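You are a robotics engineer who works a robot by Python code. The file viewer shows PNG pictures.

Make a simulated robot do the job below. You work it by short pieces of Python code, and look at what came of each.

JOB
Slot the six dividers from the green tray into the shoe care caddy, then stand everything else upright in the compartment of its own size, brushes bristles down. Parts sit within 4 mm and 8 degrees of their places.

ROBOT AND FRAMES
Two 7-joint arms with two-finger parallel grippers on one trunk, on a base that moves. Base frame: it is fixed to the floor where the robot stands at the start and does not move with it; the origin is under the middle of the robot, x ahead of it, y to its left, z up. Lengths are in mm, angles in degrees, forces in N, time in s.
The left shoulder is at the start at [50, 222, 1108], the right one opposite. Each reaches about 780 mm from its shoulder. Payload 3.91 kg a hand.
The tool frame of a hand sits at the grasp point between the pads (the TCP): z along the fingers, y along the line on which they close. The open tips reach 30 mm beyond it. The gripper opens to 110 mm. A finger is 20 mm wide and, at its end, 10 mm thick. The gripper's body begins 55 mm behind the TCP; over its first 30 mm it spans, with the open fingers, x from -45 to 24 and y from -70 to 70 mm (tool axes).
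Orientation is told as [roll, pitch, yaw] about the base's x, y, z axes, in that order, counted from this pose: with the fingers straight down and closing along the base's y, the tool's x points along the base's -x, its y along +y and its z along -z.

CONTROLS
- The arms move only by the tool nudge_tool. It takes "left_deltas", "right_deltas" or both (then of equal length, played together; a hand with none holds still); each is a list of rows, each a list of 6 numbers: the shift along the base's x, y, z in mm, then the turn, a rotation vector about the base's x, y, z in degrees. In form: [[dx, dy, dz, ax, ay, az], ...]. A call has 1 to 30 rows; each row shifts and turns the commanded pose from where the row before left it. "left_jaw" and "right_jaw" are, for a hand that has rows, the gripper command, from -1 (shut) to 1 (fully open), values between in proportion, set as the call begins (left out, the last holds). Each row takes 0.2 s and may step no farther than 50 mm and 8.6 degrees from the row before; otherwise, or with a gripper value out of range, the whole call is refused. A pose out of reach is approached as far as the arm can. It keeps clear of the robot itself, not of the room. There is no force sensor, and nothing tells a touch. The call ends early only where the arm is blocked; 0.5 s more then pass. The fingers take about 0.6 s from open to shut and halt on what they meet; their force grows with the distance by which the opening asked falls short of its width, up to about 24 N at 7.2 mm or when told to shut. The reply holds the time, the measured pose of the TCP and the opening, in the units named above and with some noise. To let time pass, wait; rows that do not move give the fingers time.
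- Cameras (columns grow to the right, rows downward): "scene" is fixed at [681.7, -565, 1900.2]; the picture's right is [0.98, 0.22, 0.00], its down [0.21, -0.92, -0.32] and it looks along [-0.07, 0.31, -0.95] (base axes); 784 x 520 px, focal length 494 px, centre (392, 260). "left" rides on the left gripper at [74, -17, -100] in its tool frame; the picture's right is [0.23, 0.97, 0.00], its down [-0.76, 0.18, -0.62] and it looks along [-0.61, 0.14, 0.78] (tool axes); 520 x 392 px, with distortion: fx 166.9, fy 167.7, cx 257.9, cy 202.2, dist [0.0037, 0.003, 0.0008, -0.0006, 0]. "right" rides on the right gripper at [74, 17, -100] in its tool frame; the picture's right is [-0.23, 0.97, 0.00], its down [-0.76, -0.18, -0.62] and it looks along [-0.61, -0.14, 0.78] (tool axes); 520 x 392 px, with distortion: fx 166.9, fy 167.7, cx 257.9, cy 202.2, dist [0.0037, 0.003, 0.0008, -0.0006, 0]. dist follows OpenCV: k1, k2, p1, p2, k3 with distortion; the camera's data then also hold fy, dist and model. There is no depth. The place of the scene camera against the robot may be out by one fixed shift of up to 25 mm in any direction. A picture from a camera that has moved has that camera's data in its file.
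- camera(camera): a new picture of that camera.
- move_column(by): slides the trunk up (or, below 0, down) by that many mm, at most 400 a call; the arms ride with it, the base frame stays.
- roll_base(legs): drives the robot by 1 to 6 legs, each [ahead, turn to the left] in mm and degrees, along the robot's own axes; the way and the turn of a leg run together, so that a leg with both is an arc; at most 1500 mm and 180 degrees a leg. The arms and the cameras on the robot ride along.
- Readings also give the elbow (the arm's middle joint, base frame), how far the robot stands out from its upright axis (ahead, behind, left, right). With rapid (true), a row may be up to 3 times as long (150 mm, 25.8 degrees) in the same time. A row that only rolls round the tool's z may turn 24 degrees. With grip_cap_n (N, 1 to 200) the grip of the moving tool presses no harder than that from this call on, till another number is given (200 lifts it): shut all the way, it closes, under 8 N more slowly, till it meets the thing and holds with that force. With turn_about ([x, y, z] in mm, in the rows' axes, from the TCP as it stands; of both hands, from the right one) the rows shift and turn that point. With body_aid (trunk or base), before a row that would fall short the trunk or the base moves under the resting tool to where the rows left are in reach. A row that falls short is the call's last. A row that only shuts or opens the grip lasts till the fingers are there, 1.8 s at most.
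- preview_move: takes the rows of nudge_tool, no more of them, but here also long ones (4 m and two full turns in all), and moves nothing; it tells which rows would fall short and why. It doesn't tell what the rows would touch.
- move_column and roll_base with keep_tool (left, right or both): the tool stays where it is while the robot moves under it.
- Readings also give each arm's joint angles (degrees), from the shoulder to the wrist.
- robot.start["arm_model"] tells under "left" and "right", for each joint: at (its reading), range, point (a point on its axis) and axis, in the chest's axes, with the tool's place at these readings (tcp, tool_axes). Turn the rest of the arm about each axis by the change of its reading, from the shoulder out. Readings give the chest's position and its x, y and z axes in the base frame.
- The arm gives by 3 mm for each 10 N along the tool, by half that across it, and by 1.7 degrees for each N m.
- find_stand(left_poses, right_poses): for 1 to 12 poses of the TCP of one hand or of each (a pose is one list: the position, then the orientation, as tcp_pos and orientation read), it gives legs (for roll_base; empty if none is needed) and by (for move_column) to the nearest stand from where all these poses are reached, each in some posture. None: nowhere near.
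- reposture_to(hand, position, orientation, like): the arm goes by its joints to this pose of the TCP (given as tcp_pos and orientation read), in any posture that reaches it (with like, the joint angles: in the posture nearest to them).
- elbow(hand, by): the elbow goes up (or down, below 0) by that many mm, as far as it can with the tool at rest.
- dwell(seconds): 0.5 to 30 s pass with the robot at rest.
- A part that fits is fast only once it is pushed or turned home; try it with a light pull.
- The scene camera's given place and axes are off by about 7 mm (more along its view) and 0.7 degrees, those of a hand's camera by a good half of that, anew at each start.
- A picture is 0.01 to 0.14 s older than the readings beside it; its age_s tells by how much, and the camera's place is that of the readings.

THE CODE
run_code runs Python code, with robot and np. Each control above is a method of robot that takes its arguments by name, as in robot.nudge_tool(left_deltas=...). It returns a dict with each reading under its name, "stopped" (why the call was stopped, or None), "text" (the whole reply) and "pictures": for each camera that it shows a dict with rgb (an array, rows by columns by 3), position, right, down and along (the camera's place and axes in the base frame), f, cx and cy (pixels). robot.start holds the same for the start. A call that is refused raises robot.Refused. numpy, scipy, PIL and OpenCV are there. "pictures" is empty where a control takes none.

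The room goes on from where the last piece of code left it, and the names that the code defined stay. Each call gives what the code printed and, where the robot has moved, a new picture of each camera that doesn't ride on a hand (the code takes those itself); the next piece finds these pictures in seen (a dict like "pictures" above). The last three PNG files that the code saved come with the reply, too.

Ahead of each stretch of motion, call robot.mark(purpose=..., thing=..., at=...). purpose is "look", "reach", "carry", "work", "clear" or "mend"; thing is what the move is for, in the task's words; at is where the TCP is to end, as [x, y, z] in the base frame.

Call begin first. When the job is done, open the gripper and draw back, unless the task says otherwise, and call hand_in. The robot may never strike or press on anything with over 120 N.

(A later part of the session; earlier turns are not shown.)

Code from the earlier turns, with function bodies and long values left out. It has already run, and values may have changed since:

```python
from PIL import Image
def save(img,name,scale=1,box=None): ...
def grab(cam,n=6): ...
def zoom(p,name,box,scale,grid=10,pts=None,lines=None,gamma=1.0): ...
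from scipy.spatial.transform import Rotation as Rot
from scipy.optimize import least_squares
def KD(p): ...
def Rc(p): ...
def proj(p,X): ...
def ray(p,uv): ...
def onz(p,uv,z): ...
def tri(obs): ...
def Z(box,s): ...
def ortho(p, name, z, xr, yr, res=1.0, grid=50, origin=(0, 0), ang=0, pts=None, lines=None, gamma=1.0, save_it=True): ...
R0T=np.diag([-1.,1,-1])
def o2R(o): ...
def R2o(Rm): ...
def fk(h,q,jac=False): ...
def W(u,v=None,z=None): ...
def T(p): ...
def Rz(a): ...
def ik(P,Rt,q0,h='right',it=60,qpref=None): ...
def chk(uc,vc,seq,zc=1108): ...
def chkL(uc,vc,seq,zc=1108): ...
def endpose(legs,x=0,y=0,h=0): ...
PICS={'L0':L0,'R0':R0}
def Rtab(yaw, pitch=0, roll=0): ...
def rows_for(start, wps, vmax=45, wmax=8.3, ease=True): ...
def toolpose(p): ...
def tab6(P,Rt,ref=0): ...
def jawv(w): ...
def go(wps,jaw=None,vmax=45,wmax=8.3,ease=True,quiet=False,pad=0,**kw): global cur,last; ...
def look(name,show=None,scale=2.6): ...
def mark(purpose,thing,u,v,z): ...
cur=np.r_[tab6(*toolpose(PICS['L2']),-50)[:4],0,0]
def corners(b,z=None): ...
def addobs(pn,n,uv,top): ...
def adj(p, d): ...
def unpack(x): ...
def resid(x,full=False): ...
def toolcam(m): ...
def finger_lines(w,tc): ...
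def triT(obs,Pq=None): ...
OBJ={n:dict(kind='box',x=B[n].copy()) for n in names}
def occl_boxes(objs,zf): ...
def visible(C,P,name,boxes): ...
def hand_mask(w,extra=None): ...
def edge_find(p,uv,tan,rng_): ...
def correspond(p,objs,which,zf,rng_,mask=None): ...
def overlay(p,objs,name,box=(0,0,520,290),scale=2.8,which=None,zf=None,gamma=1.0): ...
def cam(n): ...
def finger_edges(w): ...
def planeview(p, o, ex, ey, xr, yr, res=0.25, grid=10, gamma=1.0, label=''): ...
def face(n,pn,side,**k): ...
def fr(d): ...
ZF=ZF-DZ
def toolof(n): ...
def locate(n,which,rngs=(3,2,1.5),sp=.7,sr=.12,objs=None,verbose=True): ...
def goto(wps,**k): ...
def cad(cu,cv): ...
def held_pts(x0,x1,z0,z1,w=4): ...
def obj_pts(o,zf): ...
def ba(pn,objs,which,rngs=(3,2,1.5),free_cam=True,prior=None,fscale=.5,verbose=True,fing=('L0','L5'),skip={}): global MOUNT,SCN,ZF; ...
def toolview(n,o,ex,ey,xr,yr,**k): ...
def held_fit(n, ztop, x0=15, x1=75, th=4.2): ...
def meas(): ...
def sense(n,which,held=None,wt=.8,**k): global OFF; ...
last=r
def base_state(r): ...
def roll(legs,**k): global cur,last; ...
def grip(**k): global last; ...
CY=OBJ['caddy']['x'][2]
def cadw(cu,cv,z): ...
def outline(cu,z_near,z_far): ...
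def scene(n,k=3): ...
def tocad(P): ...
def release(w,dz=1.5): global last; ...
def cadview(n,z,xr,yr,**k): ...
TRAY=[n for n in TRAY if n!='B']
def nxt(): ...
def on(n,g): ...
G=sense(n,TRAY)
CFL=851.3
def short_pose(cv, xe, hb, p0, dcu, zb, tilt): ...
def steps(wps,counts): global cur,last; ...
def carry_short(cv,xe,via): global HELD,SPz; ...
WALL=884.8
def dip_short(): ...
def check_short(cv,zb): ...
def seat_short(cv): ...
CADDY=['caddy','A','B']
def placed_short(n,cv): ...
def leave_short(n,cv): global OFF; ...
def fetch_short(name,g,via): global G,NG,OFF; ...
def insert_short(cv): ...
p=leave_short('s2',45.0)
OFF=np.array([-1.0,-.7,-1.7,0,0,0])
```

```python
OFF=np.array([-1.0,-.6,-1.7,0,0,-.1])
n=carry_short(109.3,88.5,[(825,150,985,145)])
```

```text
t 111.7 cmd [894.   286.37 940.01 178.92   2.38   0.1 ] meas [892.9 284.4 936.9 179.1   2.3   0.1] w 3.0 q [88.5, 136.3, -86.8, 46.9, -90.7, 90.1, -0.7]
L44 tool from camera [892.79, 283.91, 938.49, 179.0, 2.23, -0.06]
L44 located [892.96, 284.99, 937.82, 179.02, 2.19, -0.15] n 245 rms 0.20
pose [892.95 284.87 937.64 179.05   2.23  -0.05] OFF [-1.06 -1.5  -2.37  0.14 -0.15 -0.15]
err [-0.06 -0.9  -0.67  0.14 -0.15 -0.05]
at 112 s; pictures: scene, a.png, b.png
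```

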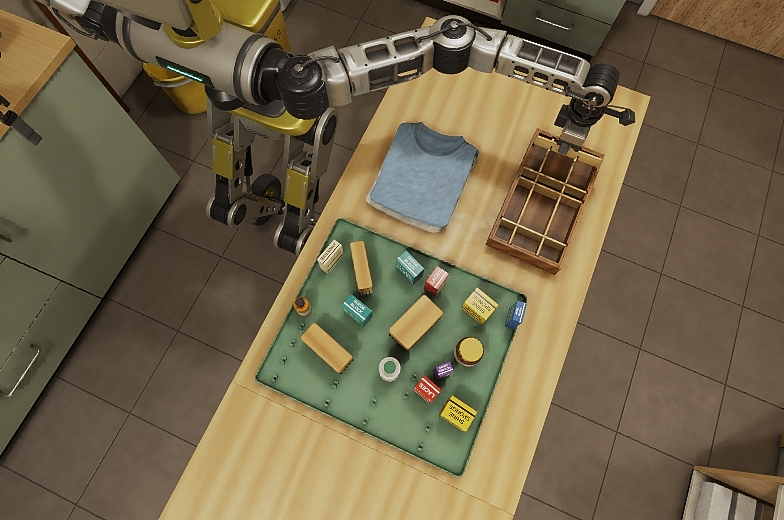

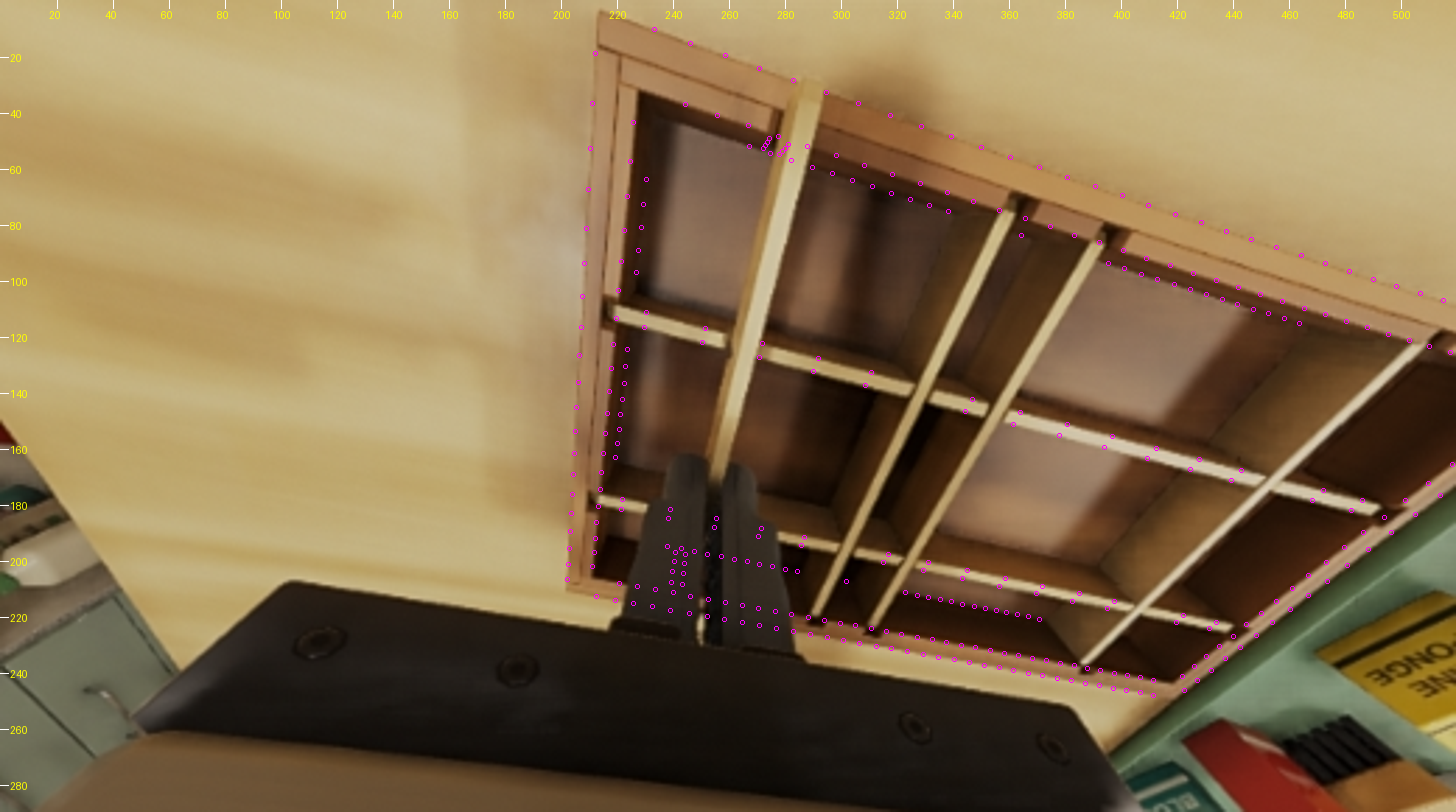

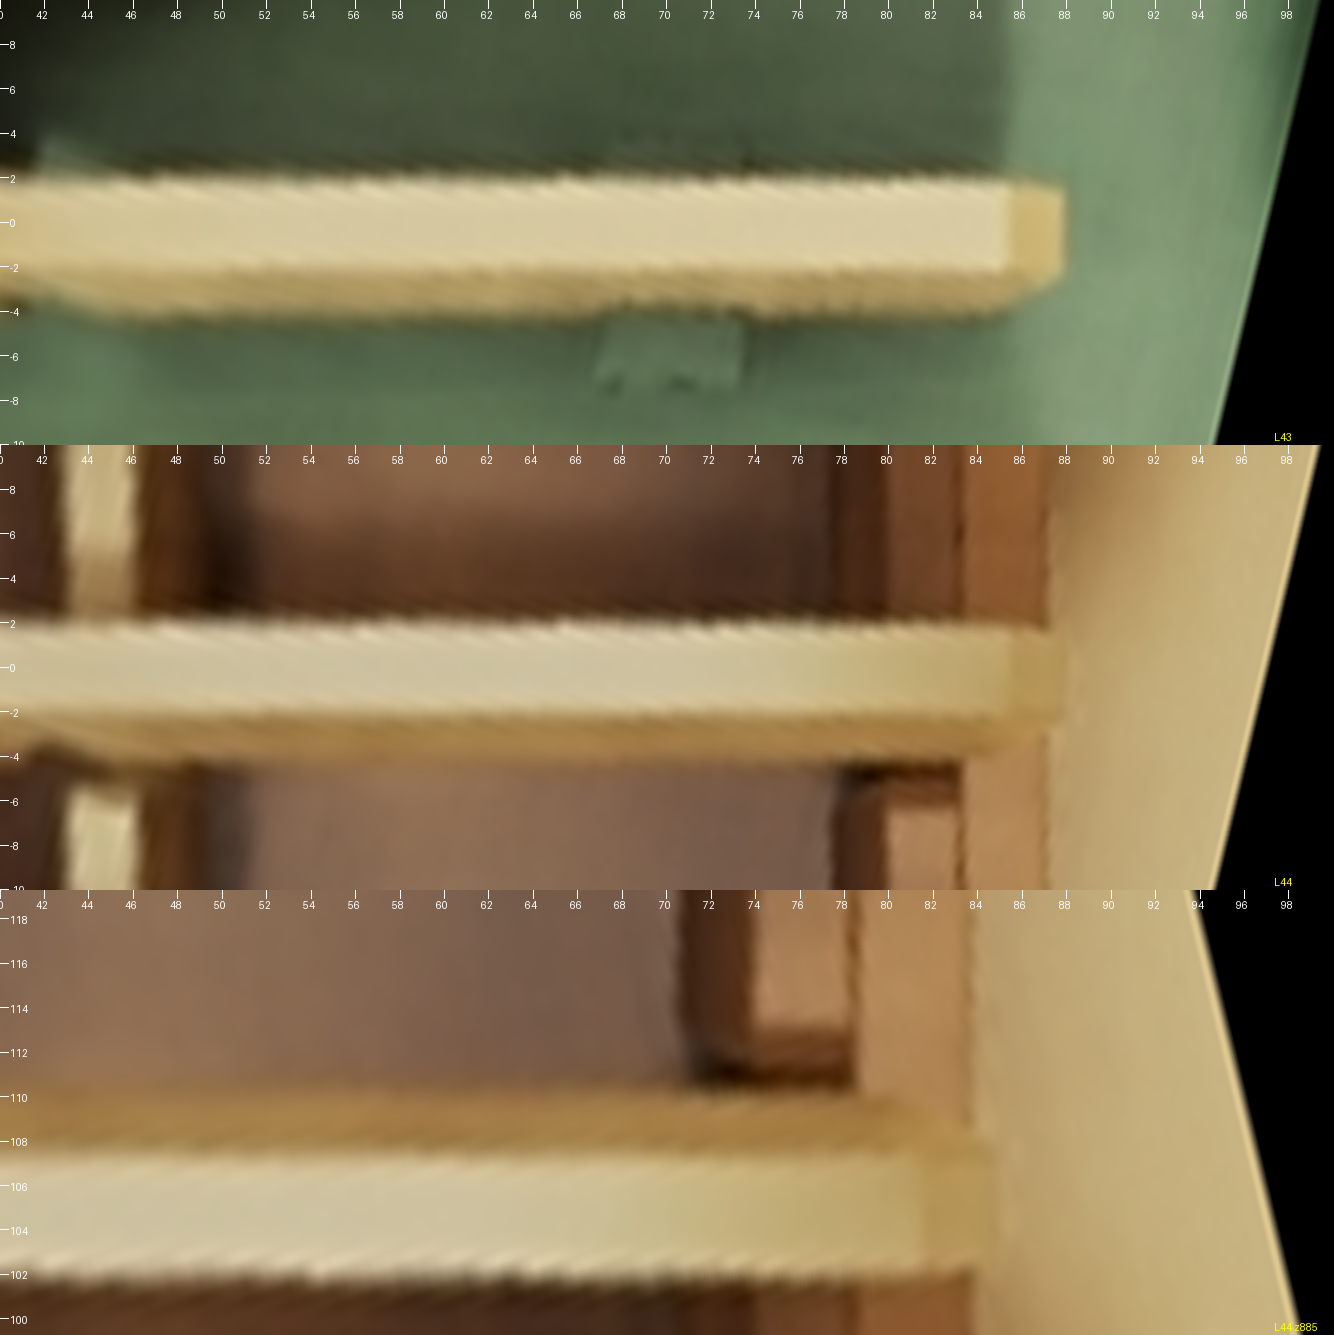

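```python
hb=G[2]-843.6;SPz=lambda dcu,zb,tilt:short_pose(108.7,88.5,hb,G[4],dcu,zb,tilt)
OBJ['caddy']['x'][8:12]=[108.7,44.95,17.0,-96.8];OFF[1]+=.2;OFF[2]+=.3
e=insert_short(108.7)
```

```text
t 113.4 cmd [895.2  286.65 917.88 178.86  -0.06   0.06] meas [893.55 286.77 917.   178.9    0.     0.1 ]
L45 tool from camera [892.82, 285.31, 916.16, 178.93, 0.1, -0.03]
L45 located [894.29, 285.8, 916.43, 178.84, 0.1, -0.05] n 207 rms 0.22
pose [894.14 286.   916.55 178.86   0.06   0.01] OFF [-1.06 -0.66 -1.33  0.    0.12 -0.05]
err [-0.    0.85  0.74 -0.05  0.18  0.01]
t 114.4 cmd [895.21 286.23 896.51 178.92  -0.18   0.03] meas [894.78 284.68 897.5  179.1    0.1   -0.1 ]
L46 tool from camera [894.39, 283.85, 897.01, 178.94, 0.11, -0.14]
L46 located [894.15, 285.1, 897.07, 178.9, 0.14, -0.2] n 182 rms 0.21
pose [894.28 285.02 897.15 178.98   0.12  -0.16] OFF [-0.93 -1.21  0.65  0.07  0.3  -0.19]
err [ 0.13 -0.13  0.85  0.06  0.24 -0.16]
at 114 s; pictures: scene, b.png, a.png
```

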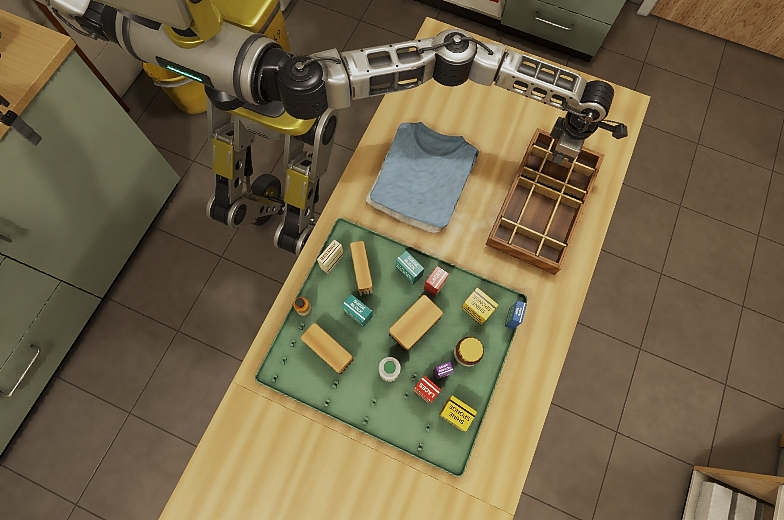

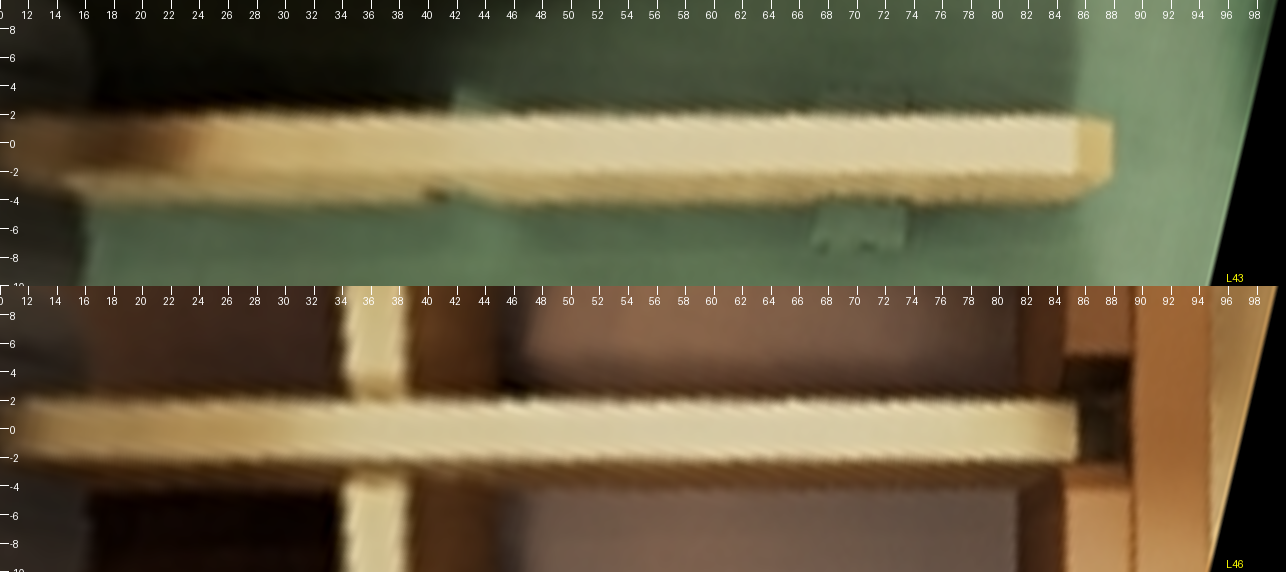

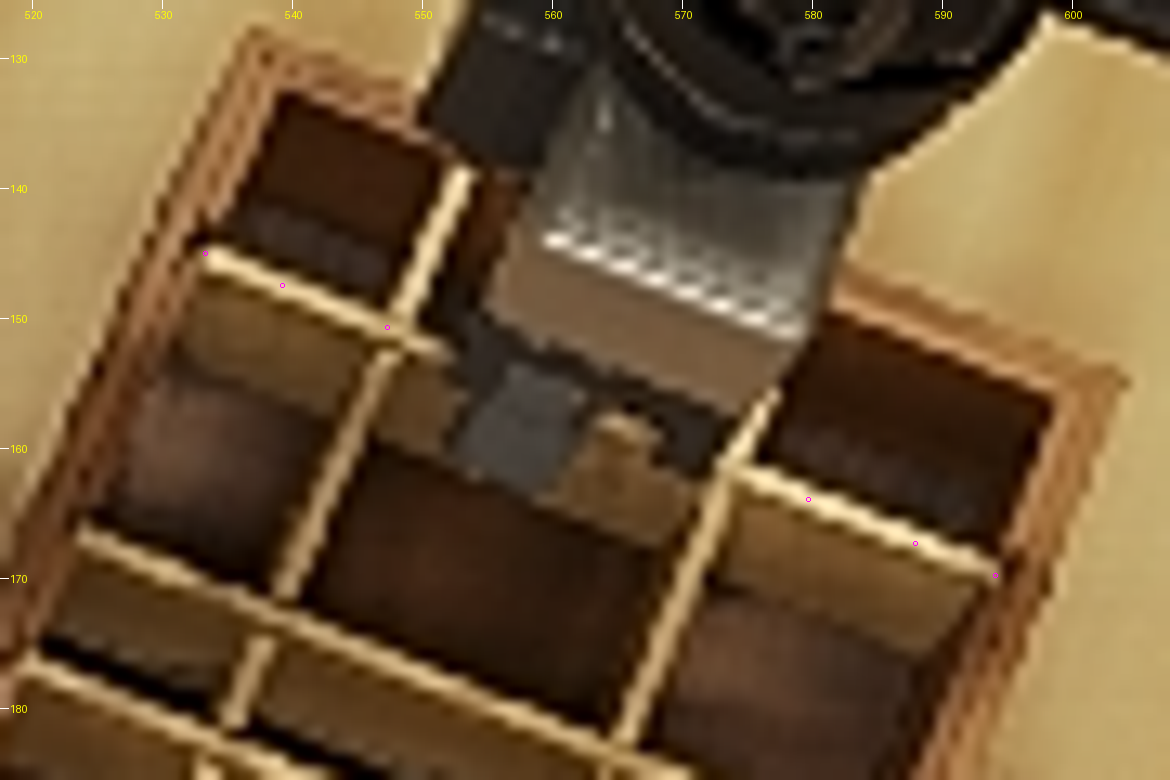

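```python
def axisview(n,pn,half=35):
    x=OBJ[n]['x'];c=T(cam(pn)['position']);d=np.array([x[0],x[1],0])-[c[0],c[1],0];d/=np.linalg.norm(d)
    return planeview(cam(pn),[x[0],x[1],0],[d[1],-d[0],0],[0,0,1],(-half,half),(835,935),res=.22,label=n+' '+pn)
Image.fromarray(np.hstack([axisview('bottO','L6'),axisview('bottW','L27'),axisview('bottW','L7'),axisview('jar','L29')])).save('a.png')
def bface(n,pn,side):
    x=OBJ[n]['x'];R_=Rz(x[2]);return planeview(cam(pn),np.array([x[0],x[1],0])+R_[:,1]*side*x[4]/2,R_[:,0],[0,0,1],(-65,65),(838,905),label=n+' '+pn,res=.2,gamma=.7)
Image.fromarray(np.vstack([np.hstack([bface('brM','L6',1),bface('brN','L3',-1)]),np.hstack([bface('brL','L1',1),bface('brM','L19',-1)])])).save('b.png')
Image.fromarray(toolview('L5',[10,0,0],[0,1,0],[0,0,-1],(-40,40),(-35,45),res=.1,grid=5,gamma=.6)).save('c.png')
```

```text
at 114 s; pictures: a.png, b.png, c.png
```

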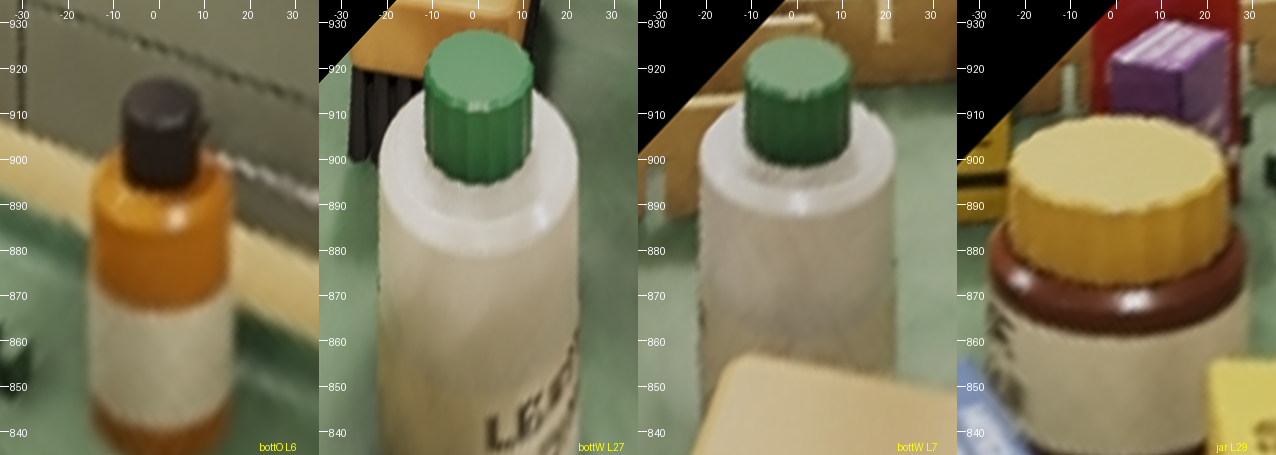

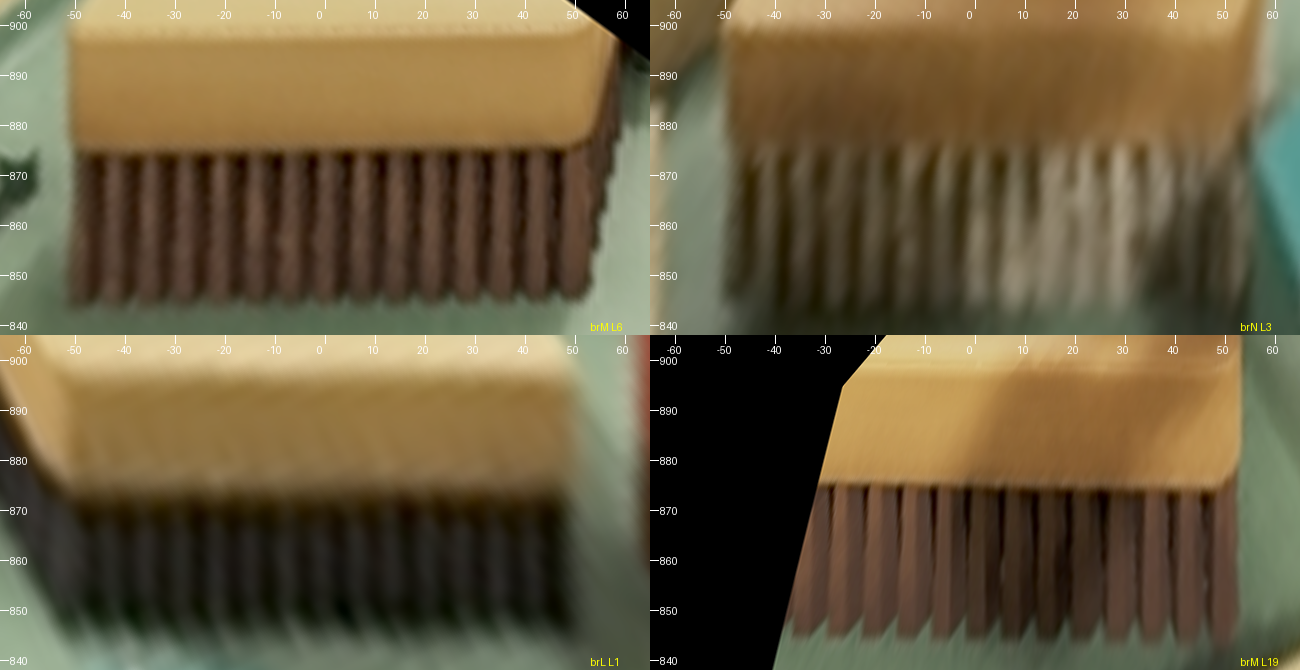

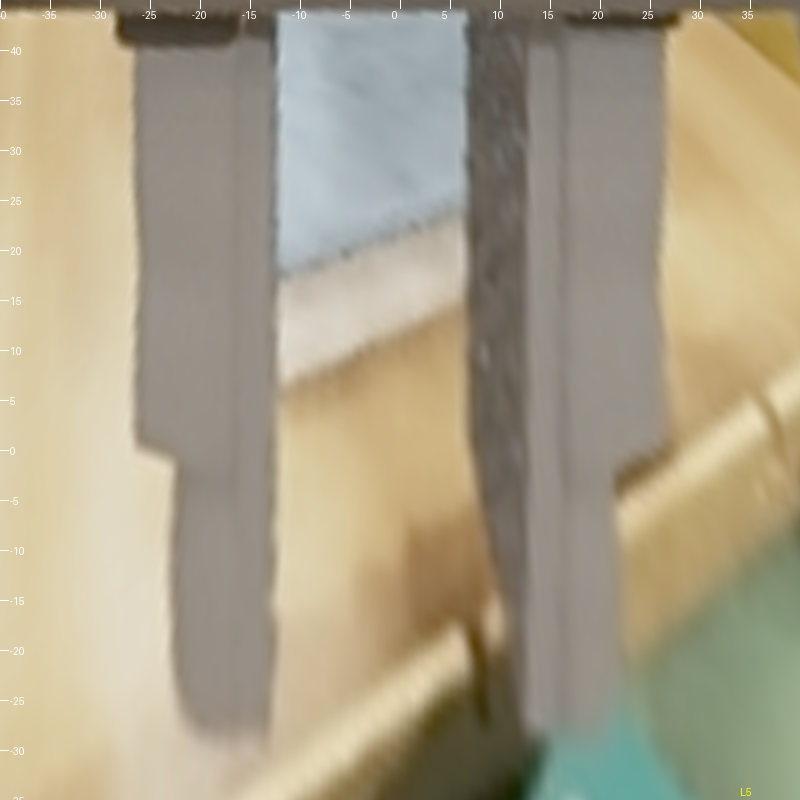

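```python
OBJ['bottO']['x'][3]=897;OBJ['bottW']['x'][3]=904.3;OBJ['jar']['x'][3]=884
TF=843.6
COL=[-57.15,-6.2,50.95];ROW=[127.8,76.85,31.0,-39.9,-121.8]
def Rt6(p): return Rz(p[3])@Rot.from_euler('xy',[p[5],p[4]],degrees=True).as_matrix()@R0T
def grip_pose(x,yaw,pitch,depth,f):
    p=np.array([0,0,0,yaw,pitch,0.]);F=np.array([x[0]+f*np.cos(np.radians(yaw)),x[1]+f*np.sin(np.radians(yaw)),x[5]-depth])
    p[:3]=F-30*Rt6(p)[:,2];return p
# name: column,row, pick yaw rel. to long axis (or absolute for round things), place yaw, pitch, depth, forward offset, extra opening, release opening, drop
PLAN={'shine1':dict(c=2,r=1,rel=90,py=180,pitch=11,depth=12,f=5,op=12,ro=7),
'jar':dict(c=1,r=1,abs=150,py=180,pitch=0,depth=13,f=0,op=14,ro=8),
'suede2':dict(c=0,r=1,rel=90+0,py=180,pitch=0,depth=16,f=0,op=12,ro=7),
'brN':dict(c=0,r=3,rel=180,py=90,pitch=0,depth=16,f=0,op=12,ro=8),
'brM':dict(c=2,r=3,rel=90,py=180,pitch=7,depth=16,f=3,op=4,ro=4),
'brL':dict(c=1,r=3,rel=90,py=180,pitch=0,depth=17,f=0,op=4,ro=4),
'purple':dict(c=0,r=2,rel=90,py=90,pitch=0,depth=16,f=0,op=10,ro=7),
'bees':dict(c=1,r=2,rel=0,py=180,pitch=0,depth=10.5,f=0,op=12,ro=5,drop=1.2),
'blue':dict(c=2,r=2,rel=180,py=180,pitch=10,depth=12,f=3,op=12,ro=6,drop=.5),
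'suede1':dict(c=1,r=0,rel=90,py=90,pitch=-7,depth=14,f=-2,op=9,ro=7),
'laces1':dict(c=2,r=0,rel=0,py=180,pitch=15,depth=10.5,f=7,op=12,ro=6,drop=2),
'bottO':dict(c=0,r=0,abs=120,py=135,pitch=0,depth=12,f=0,op=12,ro=7),
'shine2':dict(c=1,r=4,rel=90,py=90,pitch=0,depth=13,f=0,op=12,ro=7),
'laces2':dict(c=0,r=4,rel=180,py=90,pitch=0,depth=11,f=0,op=12,ro=7),
'bottW':dict(c=2,r=4,abs=170,py=180,pitch=10,depth=12,f=0,op=12,ro=8)}
def pick_yaw(n,x): P=PLAN[n];return P['abs'] if 'abs' in P else x[2]+P['rel']
def gwidth(n):
    P=PLAN[n];x=OBJ[n]['x']
    return 2*x[4] if 'abs' in P else (x[3] if P['rel']%180==90 else x[4])
def target_x(n,x):
    P=PLAN[n];y=x.copy();y[:2]=cad(COL[P['c']],ROW[P['r']]);y[5]+=CFL-TF
    if 'abs' in P: y[3]+=CFL-TF
    else: y[2]=P['py']+OBJ['caddy']['x'][2]-P['rel']
    return y
def finger_gap(p,w,objs,skip):
    Q=[[x,s*(w/2+y),z] for s in(1,-1) for x in(-10,-5,0,5,10) for y,z in [(0,30),(5,30),(10,30),(10,22),(10,14),(10,6),(14,0),(14,-15),(14,-35)]]
    Q=np.array(Q)@Rt6(p).T+p[:3];best=(99,'')
    for n,o in objs.items():
        if n==skip: continue
        x=o['x']
        if o['kind']=='cyl':
            r=np.hypot(Q[:,0]-x[0],Q[:,1]-x[1]);d=np.minimum(np.hypot(np.maximum(r-x[2],0),np.maximum(Q[:,2]-x[3],0)),np.hypot(np.maximum(r-x[4],0),np.maximum(Q[:,2]-x[5],0)))
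        else:
            L=(Q-[x[0],x[1],0])@Rz(x[2]);d=np.linalg.norm(np.maximum(np.c_[np.abs(L[:,0])-x[3]/2,np.abs(L[:,1])-x[4]/2,L[:,2]-x[5]],0),axis=1)
        if d.min()<best[0]:best=(round(float(d.min()),1),n)
    return best
def reach(p,vs): return np.linalg.norm(p[:3]-190*Rt6(p)[:,2]-[380,vs,1108])
import copy
def dry():
    O=copy.deepcopy({k:v for k,v in OBJ.items() if k in PLAN or k=='caddy'})
    for n,P in PLAN.items():
        if OBJ[n].get('zb'): continue
        vs=-105 if P['r']==4 else 60;x=O[n]['x'];w=gwidth(n)
        a=grip_pose(x,pick_yaw(n,x),P['pitch'],P['depth'],P['f']);y=target_x(n,x);b=grip_pose(y,P['py']+CY,P['pitch'],P['depth'],P['f']);b[2]+=P.get('drop',0)
        print('%-7s w%5.1f yaw %4.0f->%4.0f pick gap %-18s d %.0f | place gap %-18s d %.0f, up %.0f'%(n,w,a[3],b[3],finger_gap(a,w+P['op'],O,n),reach(a,vs),finger_gap(b,w+P['ro'],O,n),reach(b,vs),reach(b+[0,0,85,0,0,0],vs)));O[n]['x']=y
CY=OBJ['caddy']['x'][2];dry()
```

```text
shine1  w 56.5 yaw   73-> 179 pick gap (13.5, 'blue')     d 506 | place gap (3.3, 'caddy')     d 562, up 568
jar     w 47.1 yaw  150-> 179 pick gap (9.5, 'purple')    d 564 | place gap (9.9, 'caddy')     d 553, up 560
suede2  w 56.3 yaw   75-> 179 pick gap (23.8, 'brN')      d 386 | place gap (5.6, 'caddy')     d 506, up 513
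brN     w 30.8 yaw  126->  89 pick gap (29.8, 'bees')     d 298 | place gap (4.5, 'caddy')     d 471, up 479
brM     w106.3 yaw   74-> 179 pick gap (23.6, 'bottO')    d 435 | place gap (3.2, 'caddy')     d 548, up 555
brL     w106.3 yaw  160-> 179 pick gap (9.7, 'laces1')    d 457 | place gap (3.8, 'caddy')     d 521, up 528
purple  w 30.4 yaw  133->  89 pick gap (5.4, 'laces2')    d 566 | place gap (7.7, 'brL')       d 489, up 497
bees    w 17.0 yaw   77-> 179 pick gap (95.5, 'bottO')    d 257 | place gap (1.3, 'jar')       d 538, up 547
blue    w 18.3 yaw   97-> 179 pick gap (99, '')           d 558 | place gap (1.8, 'brM')       d 553, up 562
suede1  w 56.2 yaw   68->  89 pick gap (6.0, 'laces1')    d 352 | place gap (6.2, 'caddy')     d 561, up 568
laces1  w 30.4 yaw   79-> 179 pick gap (99, '')           d 397 | place gap (1.2, 'shine1')    d 567, up 575
bottO   w 17.3 yaw  120-> 134 pick gap (99, '')           d 365 | place gap (1.5, 'suede2')    d 528, up 538
shine2  w 56.7 yaw   81->  89 pick gap (6.5, 'laces2')    d 566 | place gap (3.5, 'caddy')     d 538, up 545
laces2  w 30.7 yaw  164->  89 pick gap (51.3, 'bottW')    d 492 | place gap (1.4, 'shine2')    d 490, up 500
bottW   w 23.4 yaw  170-> 179 pick gap (99, '')           d 381 | place gap (9.6, 'brM')       d 557, up 567
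at 114 s; pictures: none, as the robot has not moved
```

```python
def flow_rows(start,wps,vmax=46,wmax=8.2,blend=30,slow_end=True):
    P=np.array([list(w)+[0]*(6-len(w)) for w in [start]+list(wps)],float)
    D=[P[0]]
    for i in range(1,len(P)-1):
        a,b,c=P[i-1],P[i],P[i+1];la=np.linalg.norm((a-b)[:3])+1e-9;lc=np.linalg.norm((c-b)[:3])+1e-9
        A=b+(a-b)*min(.5,blend/la);C_=b+(c-b)*min(.5,blend*1.5/lc if abs((c-b)[2])<.7*lc else blend/lc)
        for t in np.linspace(0,1,9): D.append((1-t)**2*A+2*t*(1-t)*b+t*t*C_)
    D=np.array(D+[P[-1]])
    seg=np.maximum(np.linalg.norm(np.diff(D[:,:3],axis=0),axis=1)/vmax,np.linalg.norm(np.diff(D[:,3:],axis=0),axis=1)/wmax)
    s=np.r_[0,np.cumsum(np.maximum(seg,1e-9))];L=s[-1]
    head=[.35,.7];tail=[.7,.4,.2] if slow_end else [.6]
    w=np.r_[head,np.ones(max(0,int(np.ceil(L-sum(head)-sum(tail))))),tail];tt=np.r_[0,np.cumsum(w)]/w.sum()*L
    Q=np.array([np.interp(tt,s,D[:,k]) for k in range(6)]).T
    return [[float(x) for x in np.r_[W(B_[:3]-A[:3]),Rot.from_matrix(Rtab(*B_[3:])@Rtab(*A[3:]).T).as_rotvec(degrees=True)]] for A,B_ in zip(Q[:-1],Q[1:])]
def flow(wps,jaw=None,**k):
    global cur,last
    wps=[np.array(list(w)+[0]*(6-len(w)),float)-OFF for w in wps];rows=flow_rows(cur,wps,**k)
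    pv=robot.preview_move(left_deltas=rows[:30])['text']
    if 'every row' not in pv: raise RuntimeError(pv)
    kw={} if jaw is None else {'left_jaw':jawv(jaw)}
    for i in range(0,len(rows),30):
        last=robot.nudge_tool(left_deltas=rows[i:i+30],**kw)
        if last['stopped']: break
    cur=wps[-1].copy()
    if last['stopped']: cur=meas();raise RuntimeError(last['stopped'])
    print('t',last['time'],'rows',len(rows),'w',last['left_gripper_width'],'q',last['left_joint angles'])
def fit_obj(pn,n,free,sig,objs=None,rngs=(3,2,1.5),mask=None):
    objs=objs or OBJ;o=objs[n];x0=o['x'].copy();zb0=o.get('zb',ZF[0]);p=cam(pn)
    mask=hand_mask(PICS[pn]['w']) if mask is None else mask
    def mk(d):
        x=x0.copy();q=dict(o)
        for k,dk in zip(free,d):
            x[k]+=dk
            if k==5: q['zb']=zb0+dk
        q['x']=x;return q
    d=np.zeros(len(free));obj_pts(o,ZF)
    for rg in rngs:
        oo=dict(objs);oo[n]=mk(d);co=correspond(p,oo,[n],ZF,rg,mask)
        if n not in co: print('not seen',n);return o
        idx,q,nr,wt=co[n]
        def f(d):
            e=((proj(p,W(obj_pts(mk(d),ZF)[0][idx]))-q)*nr).sum(1)*wt/.5
            return np.r_[np.sign(e)*np.sqrt(np.log1p(e*e)),d/np.array(sig)]
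        s=least_squares(f,d);d=s.x
    sd=np.sqrt(np.diag(np.linalg.inv(s.jac.T@s.jac)))
    print('fit',n,'d',d,'sd',sd,'n',len(idx),'rms %.2f'%(s.fun[:len(idx)].std()*.5));return mk(d)
for n in PLAN:
    x=OBJ[n]['x']
    if OBJ[n]['kind']!='cyl': OBJ[n]['nn']=[max(4,int(x[3]/4.5)),max(4,int(x[4]/4.5))]
JOB={}
def up(p,dz): q=np.array(p,float).copy();q[2]+=dz;return q
def reach_item(n,leave=None):
    """from where the hand is (just let go) to a hover over the item; measures it there"""
    P=PLAN[n];x=OBJ[n]['x'];a=grip_pose(x,pick_yaw(n,x),P['pitch'],P['depth'],P['f']);h=up(a,P['depth']+9)
    here=cur+OFF;w=min(110,gwidth(n)+P['op'])
    if leave:
        mark('clear',leave,*up(here,32)[:3]);go(up(cur,32),vmax=32,quiet=True,ease=False);here=cur+OFF
    mark('reach',LABEL[n],*a[:3])
    zt=max(972,h[2]+18);wps=[up(here,zt-here[2])] if here[2]<zt-6 else []
    flow(wps+[up(h,zt-h[2]),h],jaw=w,blend=20)
    pn=nxt();e=sense(pn,TRAY);print('hover err',e-h)
    o=fit_obj(pn,n,[0,1] if 'abs' in P else [0,1,2],[1,1] if 'abs' in P else [1,1,.7]);OBJ[n]['x']=o['x']
    overlay(cam(pn),OBJ,'a.png',which=TRAY);JOB.update(n=n,pn=pn)
LABEL={'shine1':'shine sponge','shine2':'shine sponge','jar':'jar','suede1':'suede block','suede2':'suede block','brN':'narrow brush','brM':'medium brush','brL':'wide brush','purple':'scuff crayon','bees':'beeswax','blue':'heel grips','laces1':'laces','laces2':'laces','bottO':'orange bottle','bottW':'white bottle'}
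p=leave_short('s1',108.7);OFF=np.array([-1.0,-.8,-1.7,0,0,0])
reach_item('shine1',leave='short divider')
```

```text
t 119.6 rows 17 w 68.4 q [86.8, 106.8, -85.6, 68.2, -80.7, 85.2, -56.3]
L47 tool from camera [856.17, -114.02, 933.59, 72.89, 11.05, -0.31]
L47 located [856.29, -113.96, 933.82, 72.88, 11.03, -0.51] n 241 rms 0.31
pose [ 856.53 -114.31  933.68   72.85   11.02   -0.38] OFF [-0.54 -1.   -0.8   0.    0.02 -0.38]
hover err [ 0.46 -0.2   0.9   0.    0.02 -0.38]
fit shine1 d [-0.27 -0.12  0.17] sd [0.11 0.1  0.31] n 63 rms 0.30
at 120 s; pictures: scene, a.png
```

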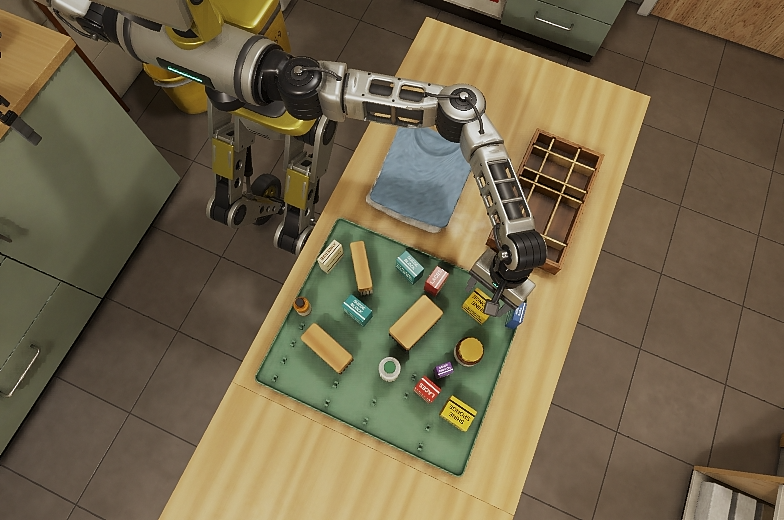

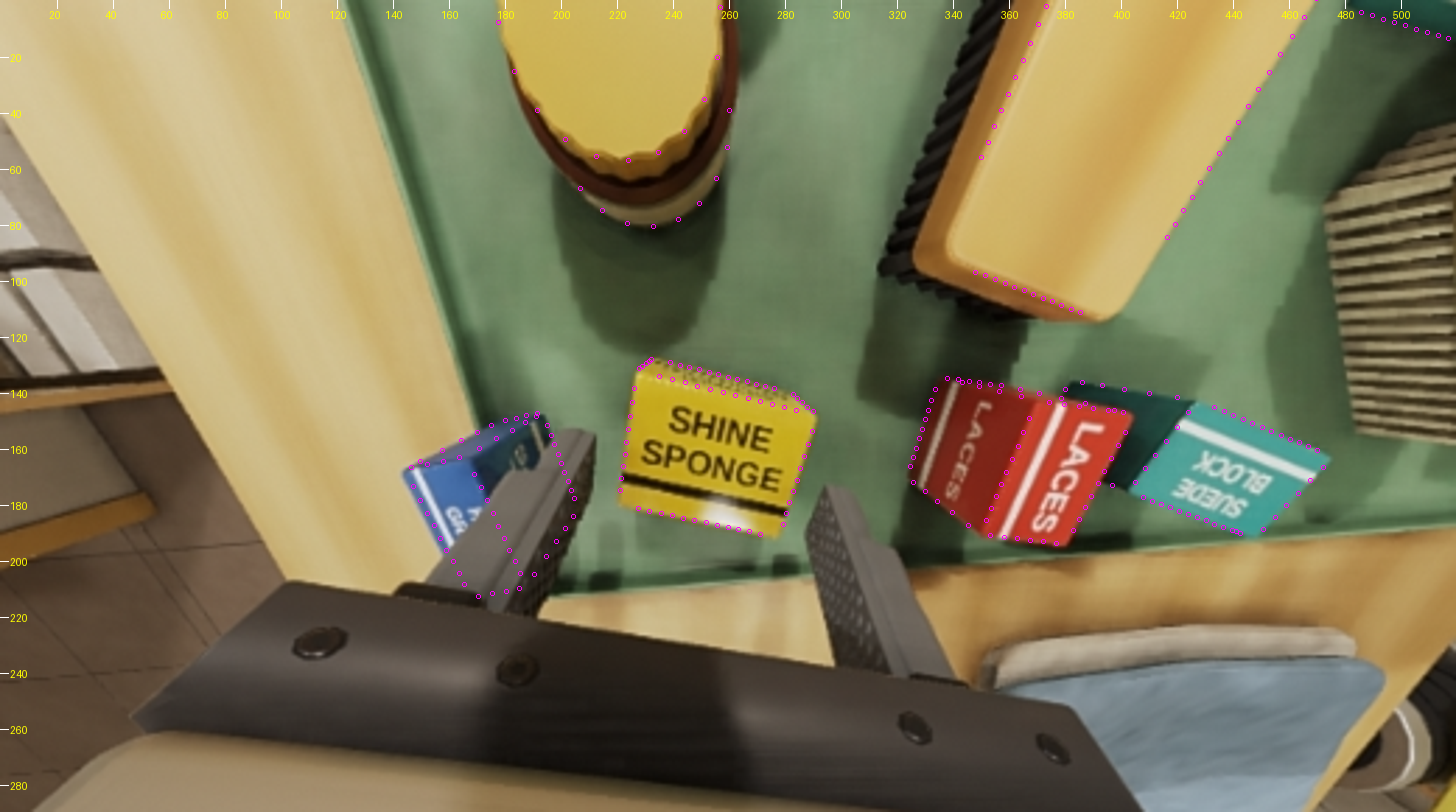

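```python
def item_hull(n,inh):
    x=OBJ[n]['x'];t,Rr=inh;H=x[5]-OBJ[n].get('zb',TF)
    a,b=(x[2],x[2]) if OBJ[n]['kind']=='cyl' else (x[3]/2,x[4]/2)
    return np.array([[i*a,j*b,k] for i in(1,-1) for j in(1,-1) for k in(0,-H)])@Rr.T+t
def pose_for(n,y,inh,pyaw):
    t,Rr=inh;Ri=Rz(y[2]) if OBJ[n]['kind']!='cyl' else Rz(pyaw-JOB['G'][3])
    Rt=Ri@Rr.T;Pp_=np.array([y[0],y[1],y[5]])-Rt@t;e=Rot.from_matrix(Rt@R0T).as_euler('xyz',degrees=True)
    return np.r_[Pp_,e[2]+360*np.round((pyaw-e[2])/360),e[1],e[0]]
def take():
    n=JOB['n'];P=PLAN[n];x=OBJ[n]['x'];a=grip_pose(x,pick_yaw(n,x),P['pitch'],P['depth'],P['f'])
    OFF[3:]*=.5;OFF[2]=.5*(OFF[2]+OFFZ)
    goto(a,vmax=14,quiet=True);r=grip()
    if abs(r['left_gripper_width']+1-gwidth(n))>3: raise RuntimeError('width')
    TRAY.remove(n);pn=nxt();rel=OBJ[n]['x'].copy();G=sense(pn,TRAY+['caddy']);JOB['G']=G;L=toolof(pn)
    o=fit_obj(pn,n,[0,1] if 'abs' in P else [0,1,2],[1,1] if 'abs' in P else [1,1,.7]);OBJ[n]['x']=x=o['x']
    Rt=Rt6(L);t=(np.array([x[0],x[1],x[5]])-L[:3])@Rt;Rr=Rt.T@(Rz(x[2]) if 'abs' not in P else np.eye(3))
    JOB['G']=L;JOB['inh']=(t,Rr);print('in hand',t,'yaw off %.2f'%(0 if 'abs' in P else L[3]-pick_yaw(n,x)),'pitch %.2f roll %.2f'%(L[4],L[5]))
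def carry():
    n=JOB['n'];P=PLAN[n];x=OBJ[n]['x'];y=target_x(n,x);y[:2]+=P.get('bias',(0,0));inh=JOB['inh'];b=pose_for(n,y,inh,P['py']+CY);b[5]=0
    JOB.update(y=y,b=b);G=JOB['G'];mark('carry',LABEL[n],*b[:3]);OFF[2]=OFFZ;OFF[3:]=0
    lift=P.get('lift',92);h=up(b,WALL+7-CFL)
    flow([up(G,lift),up(b,lift-(CFL-TF)),h],blend=24)
    pn=nxt();e=sense(pn,CADDY,item_hull(n,inh));print('hover err',e-h)
    L=toolof(pn);Rt=Rt6(L);c=L[:3]+Rt@inh[0];q=copy.deepcopy(OBJ[n]);q.pop('zb',None);dz=c[2]-x[5]
    q['x'][:2]=c[:2];q['x'][5]=c[2];q['zb']=TF+dz
    if 'abs' in P:q['x'][3]+=dz
    else: Ri=Rt@inh[1];q['x'][2]=np.degrees(np.arctan2(Ri[1,0],Ri[0,0]))
    oo={k:OBJ[k] for k in CADDY};oo[n]=q
    overlay(cam(pn),oo,'a.png',(60,0,460,250),3.4)
    o=fit_obj(pn,n,[0,1,5],[1,1,1],objs=oo);d=o['x'][[0,1,5]]-q['x'][[0,1,5]];JOB['slip']=d
    return np.abs(d).max()<1.5 and np.abs((e-h)[:2]).max()<3
def put():
    n=JOB['n'];P=PLAN[n];b=up(JOB['b'],P.get('drop',-.8));OFF[3:]*=.5;OFF[2]=.5*(OFF[2]+OFFZ);o=OFF.copy()
    flow([b],vmax=15)
    pn=nxt();e=sense(pn,CADDY,item_hull(n,JOB['inh']));err=e-JOB['b'];print('seat err',err);OFF[2:]=o[2:]
    oo={k:OBJ[k] for k in CADDY};q=copy.deepcopy(OBJ[n]);q['x']=JOB['y'].copy();q['zb']=CFL;oo[n]=q
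    overlay(cam(pn),oo,'b.png',(60,0,460,250),3.4);JOB['q']=q
    return err[2]<P.get('drop',0)+1.8 and abs(err[4])<.7 and abs(err[5])<.8
def letgo():
    n=JOB['n'];P=PLAN[n];mark('clear',LABEL[n],*up(JOB['b'],32)[:3])
    release(min(110,gwidth(n)+P['ro']),dz=0);print('released',last['left_gripper_width']);OBJ[n]=JOB['q'];CADDY.append(n)
OFFZ=-1.6
take();ok=carry();print(ok)
```

```text
grip 54.9 [ 855.62 -114.03  911.6    73.1    10.8     0.1 ]
L48 tool from camera [855.54, -114.54, 912.29, 73.07, 10.86, 0.11]
L48 located [855.34, -114.16, 911.98, 73.01, 10.84, -0.11] n 165 rms 0.33
pose [ 855.4  -114.13  911.9    73.05   10.83   -0.03] OFF [-0.9  -0.93 -1.08  0.03 -0.17 -0.22]
fit shine1 d [-0.87 -0.11  0.3 ] sd [0.2  0.1  0.31] n 47 rms 0.33
in hand [ 7.5   0.42 19.41] yaw off -0.31 pitch 10.84 roll -0.11
t 125.6 rows 18 w 54.9 q [89.4, 129.1, -78.3, 41.1, -98.4, 86.8, -0.5]
L49 tool from camera [943.0, 251.29, 960.17, 178.51, 10.95, -0.33]
L49 located [943.46, 251.63, 960.31, 178.4, 11.02, -0.36] n 222 rms 0.29
pose [943.43 251.51 960.19 178.4   10.97  -0.29] OFF [-1.26 -2.22 -1.59 -0.21  0.13 -0.29]
hover err [-0.36 -1.29  0.01 -0.21  0.13 -0.29]
fit shine1 d [ 0.03  1.06 -0.04] sd [0.11 0.24 0.46] n 47 rms 0.29
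True
at 126 s; pictures: scene, a.png
```

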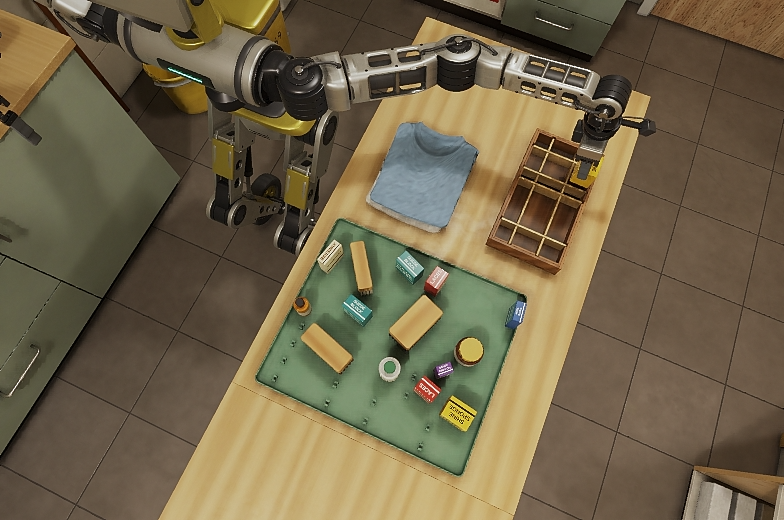

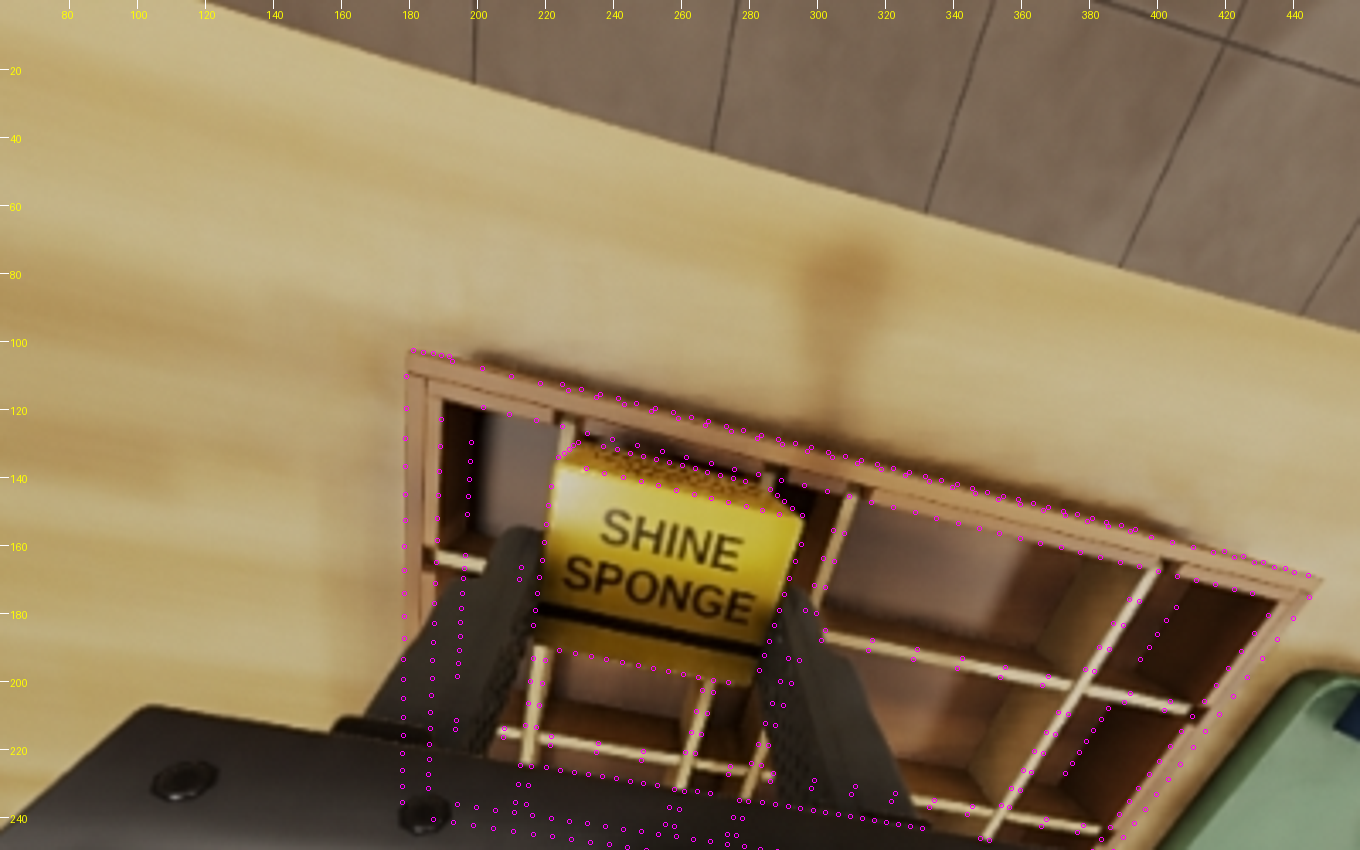

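```python
def square(inh,n):
    t,Rr=inh;t=t.copy();t[1]=0
    if 'abs' not in PLAN[n]:
        Rr=Rt6(np.array([0,0,0,PLAN[n]['rel'],JOB['G'][4],0.])).T
    return t,Rr
JOB['inh']=square(JOB['inh'],'shine1');JOB['b']=pose_for('shine1',JOB['y'],JOB['inh'],180+CY);print(JOB['b'])
_take=take
def take():
    _take();JOB['inh']=square(JOB['inh'],JOB['n'])
print(put())
```

```text
[943.78 252.36 919.68 178.92  10.84   0.  ]
t 126.9 rows 6 w 54.9 q [95.0, 129.5, -84.8, 41.4, -99.2, 82.7, 0.0]
L50 tool from camera [942.49, 251.42, 920.69, 178.96, 10.88, -0.17]
L50 located [944.41, 252.76, 920.08, 178.89, 10.98, -0.33] n 203 rms 0.23
pose [944.45 252.63 920.01 178.98  10.95  -0.28] OFF [-0.59 -1.95 -0.47 -0.04  0.16 -0.42]
seat err [ 0.67  0.27  0.33  0.06  0.1  -0.28]
True
at 127 s; pictures: scene, b.png
```

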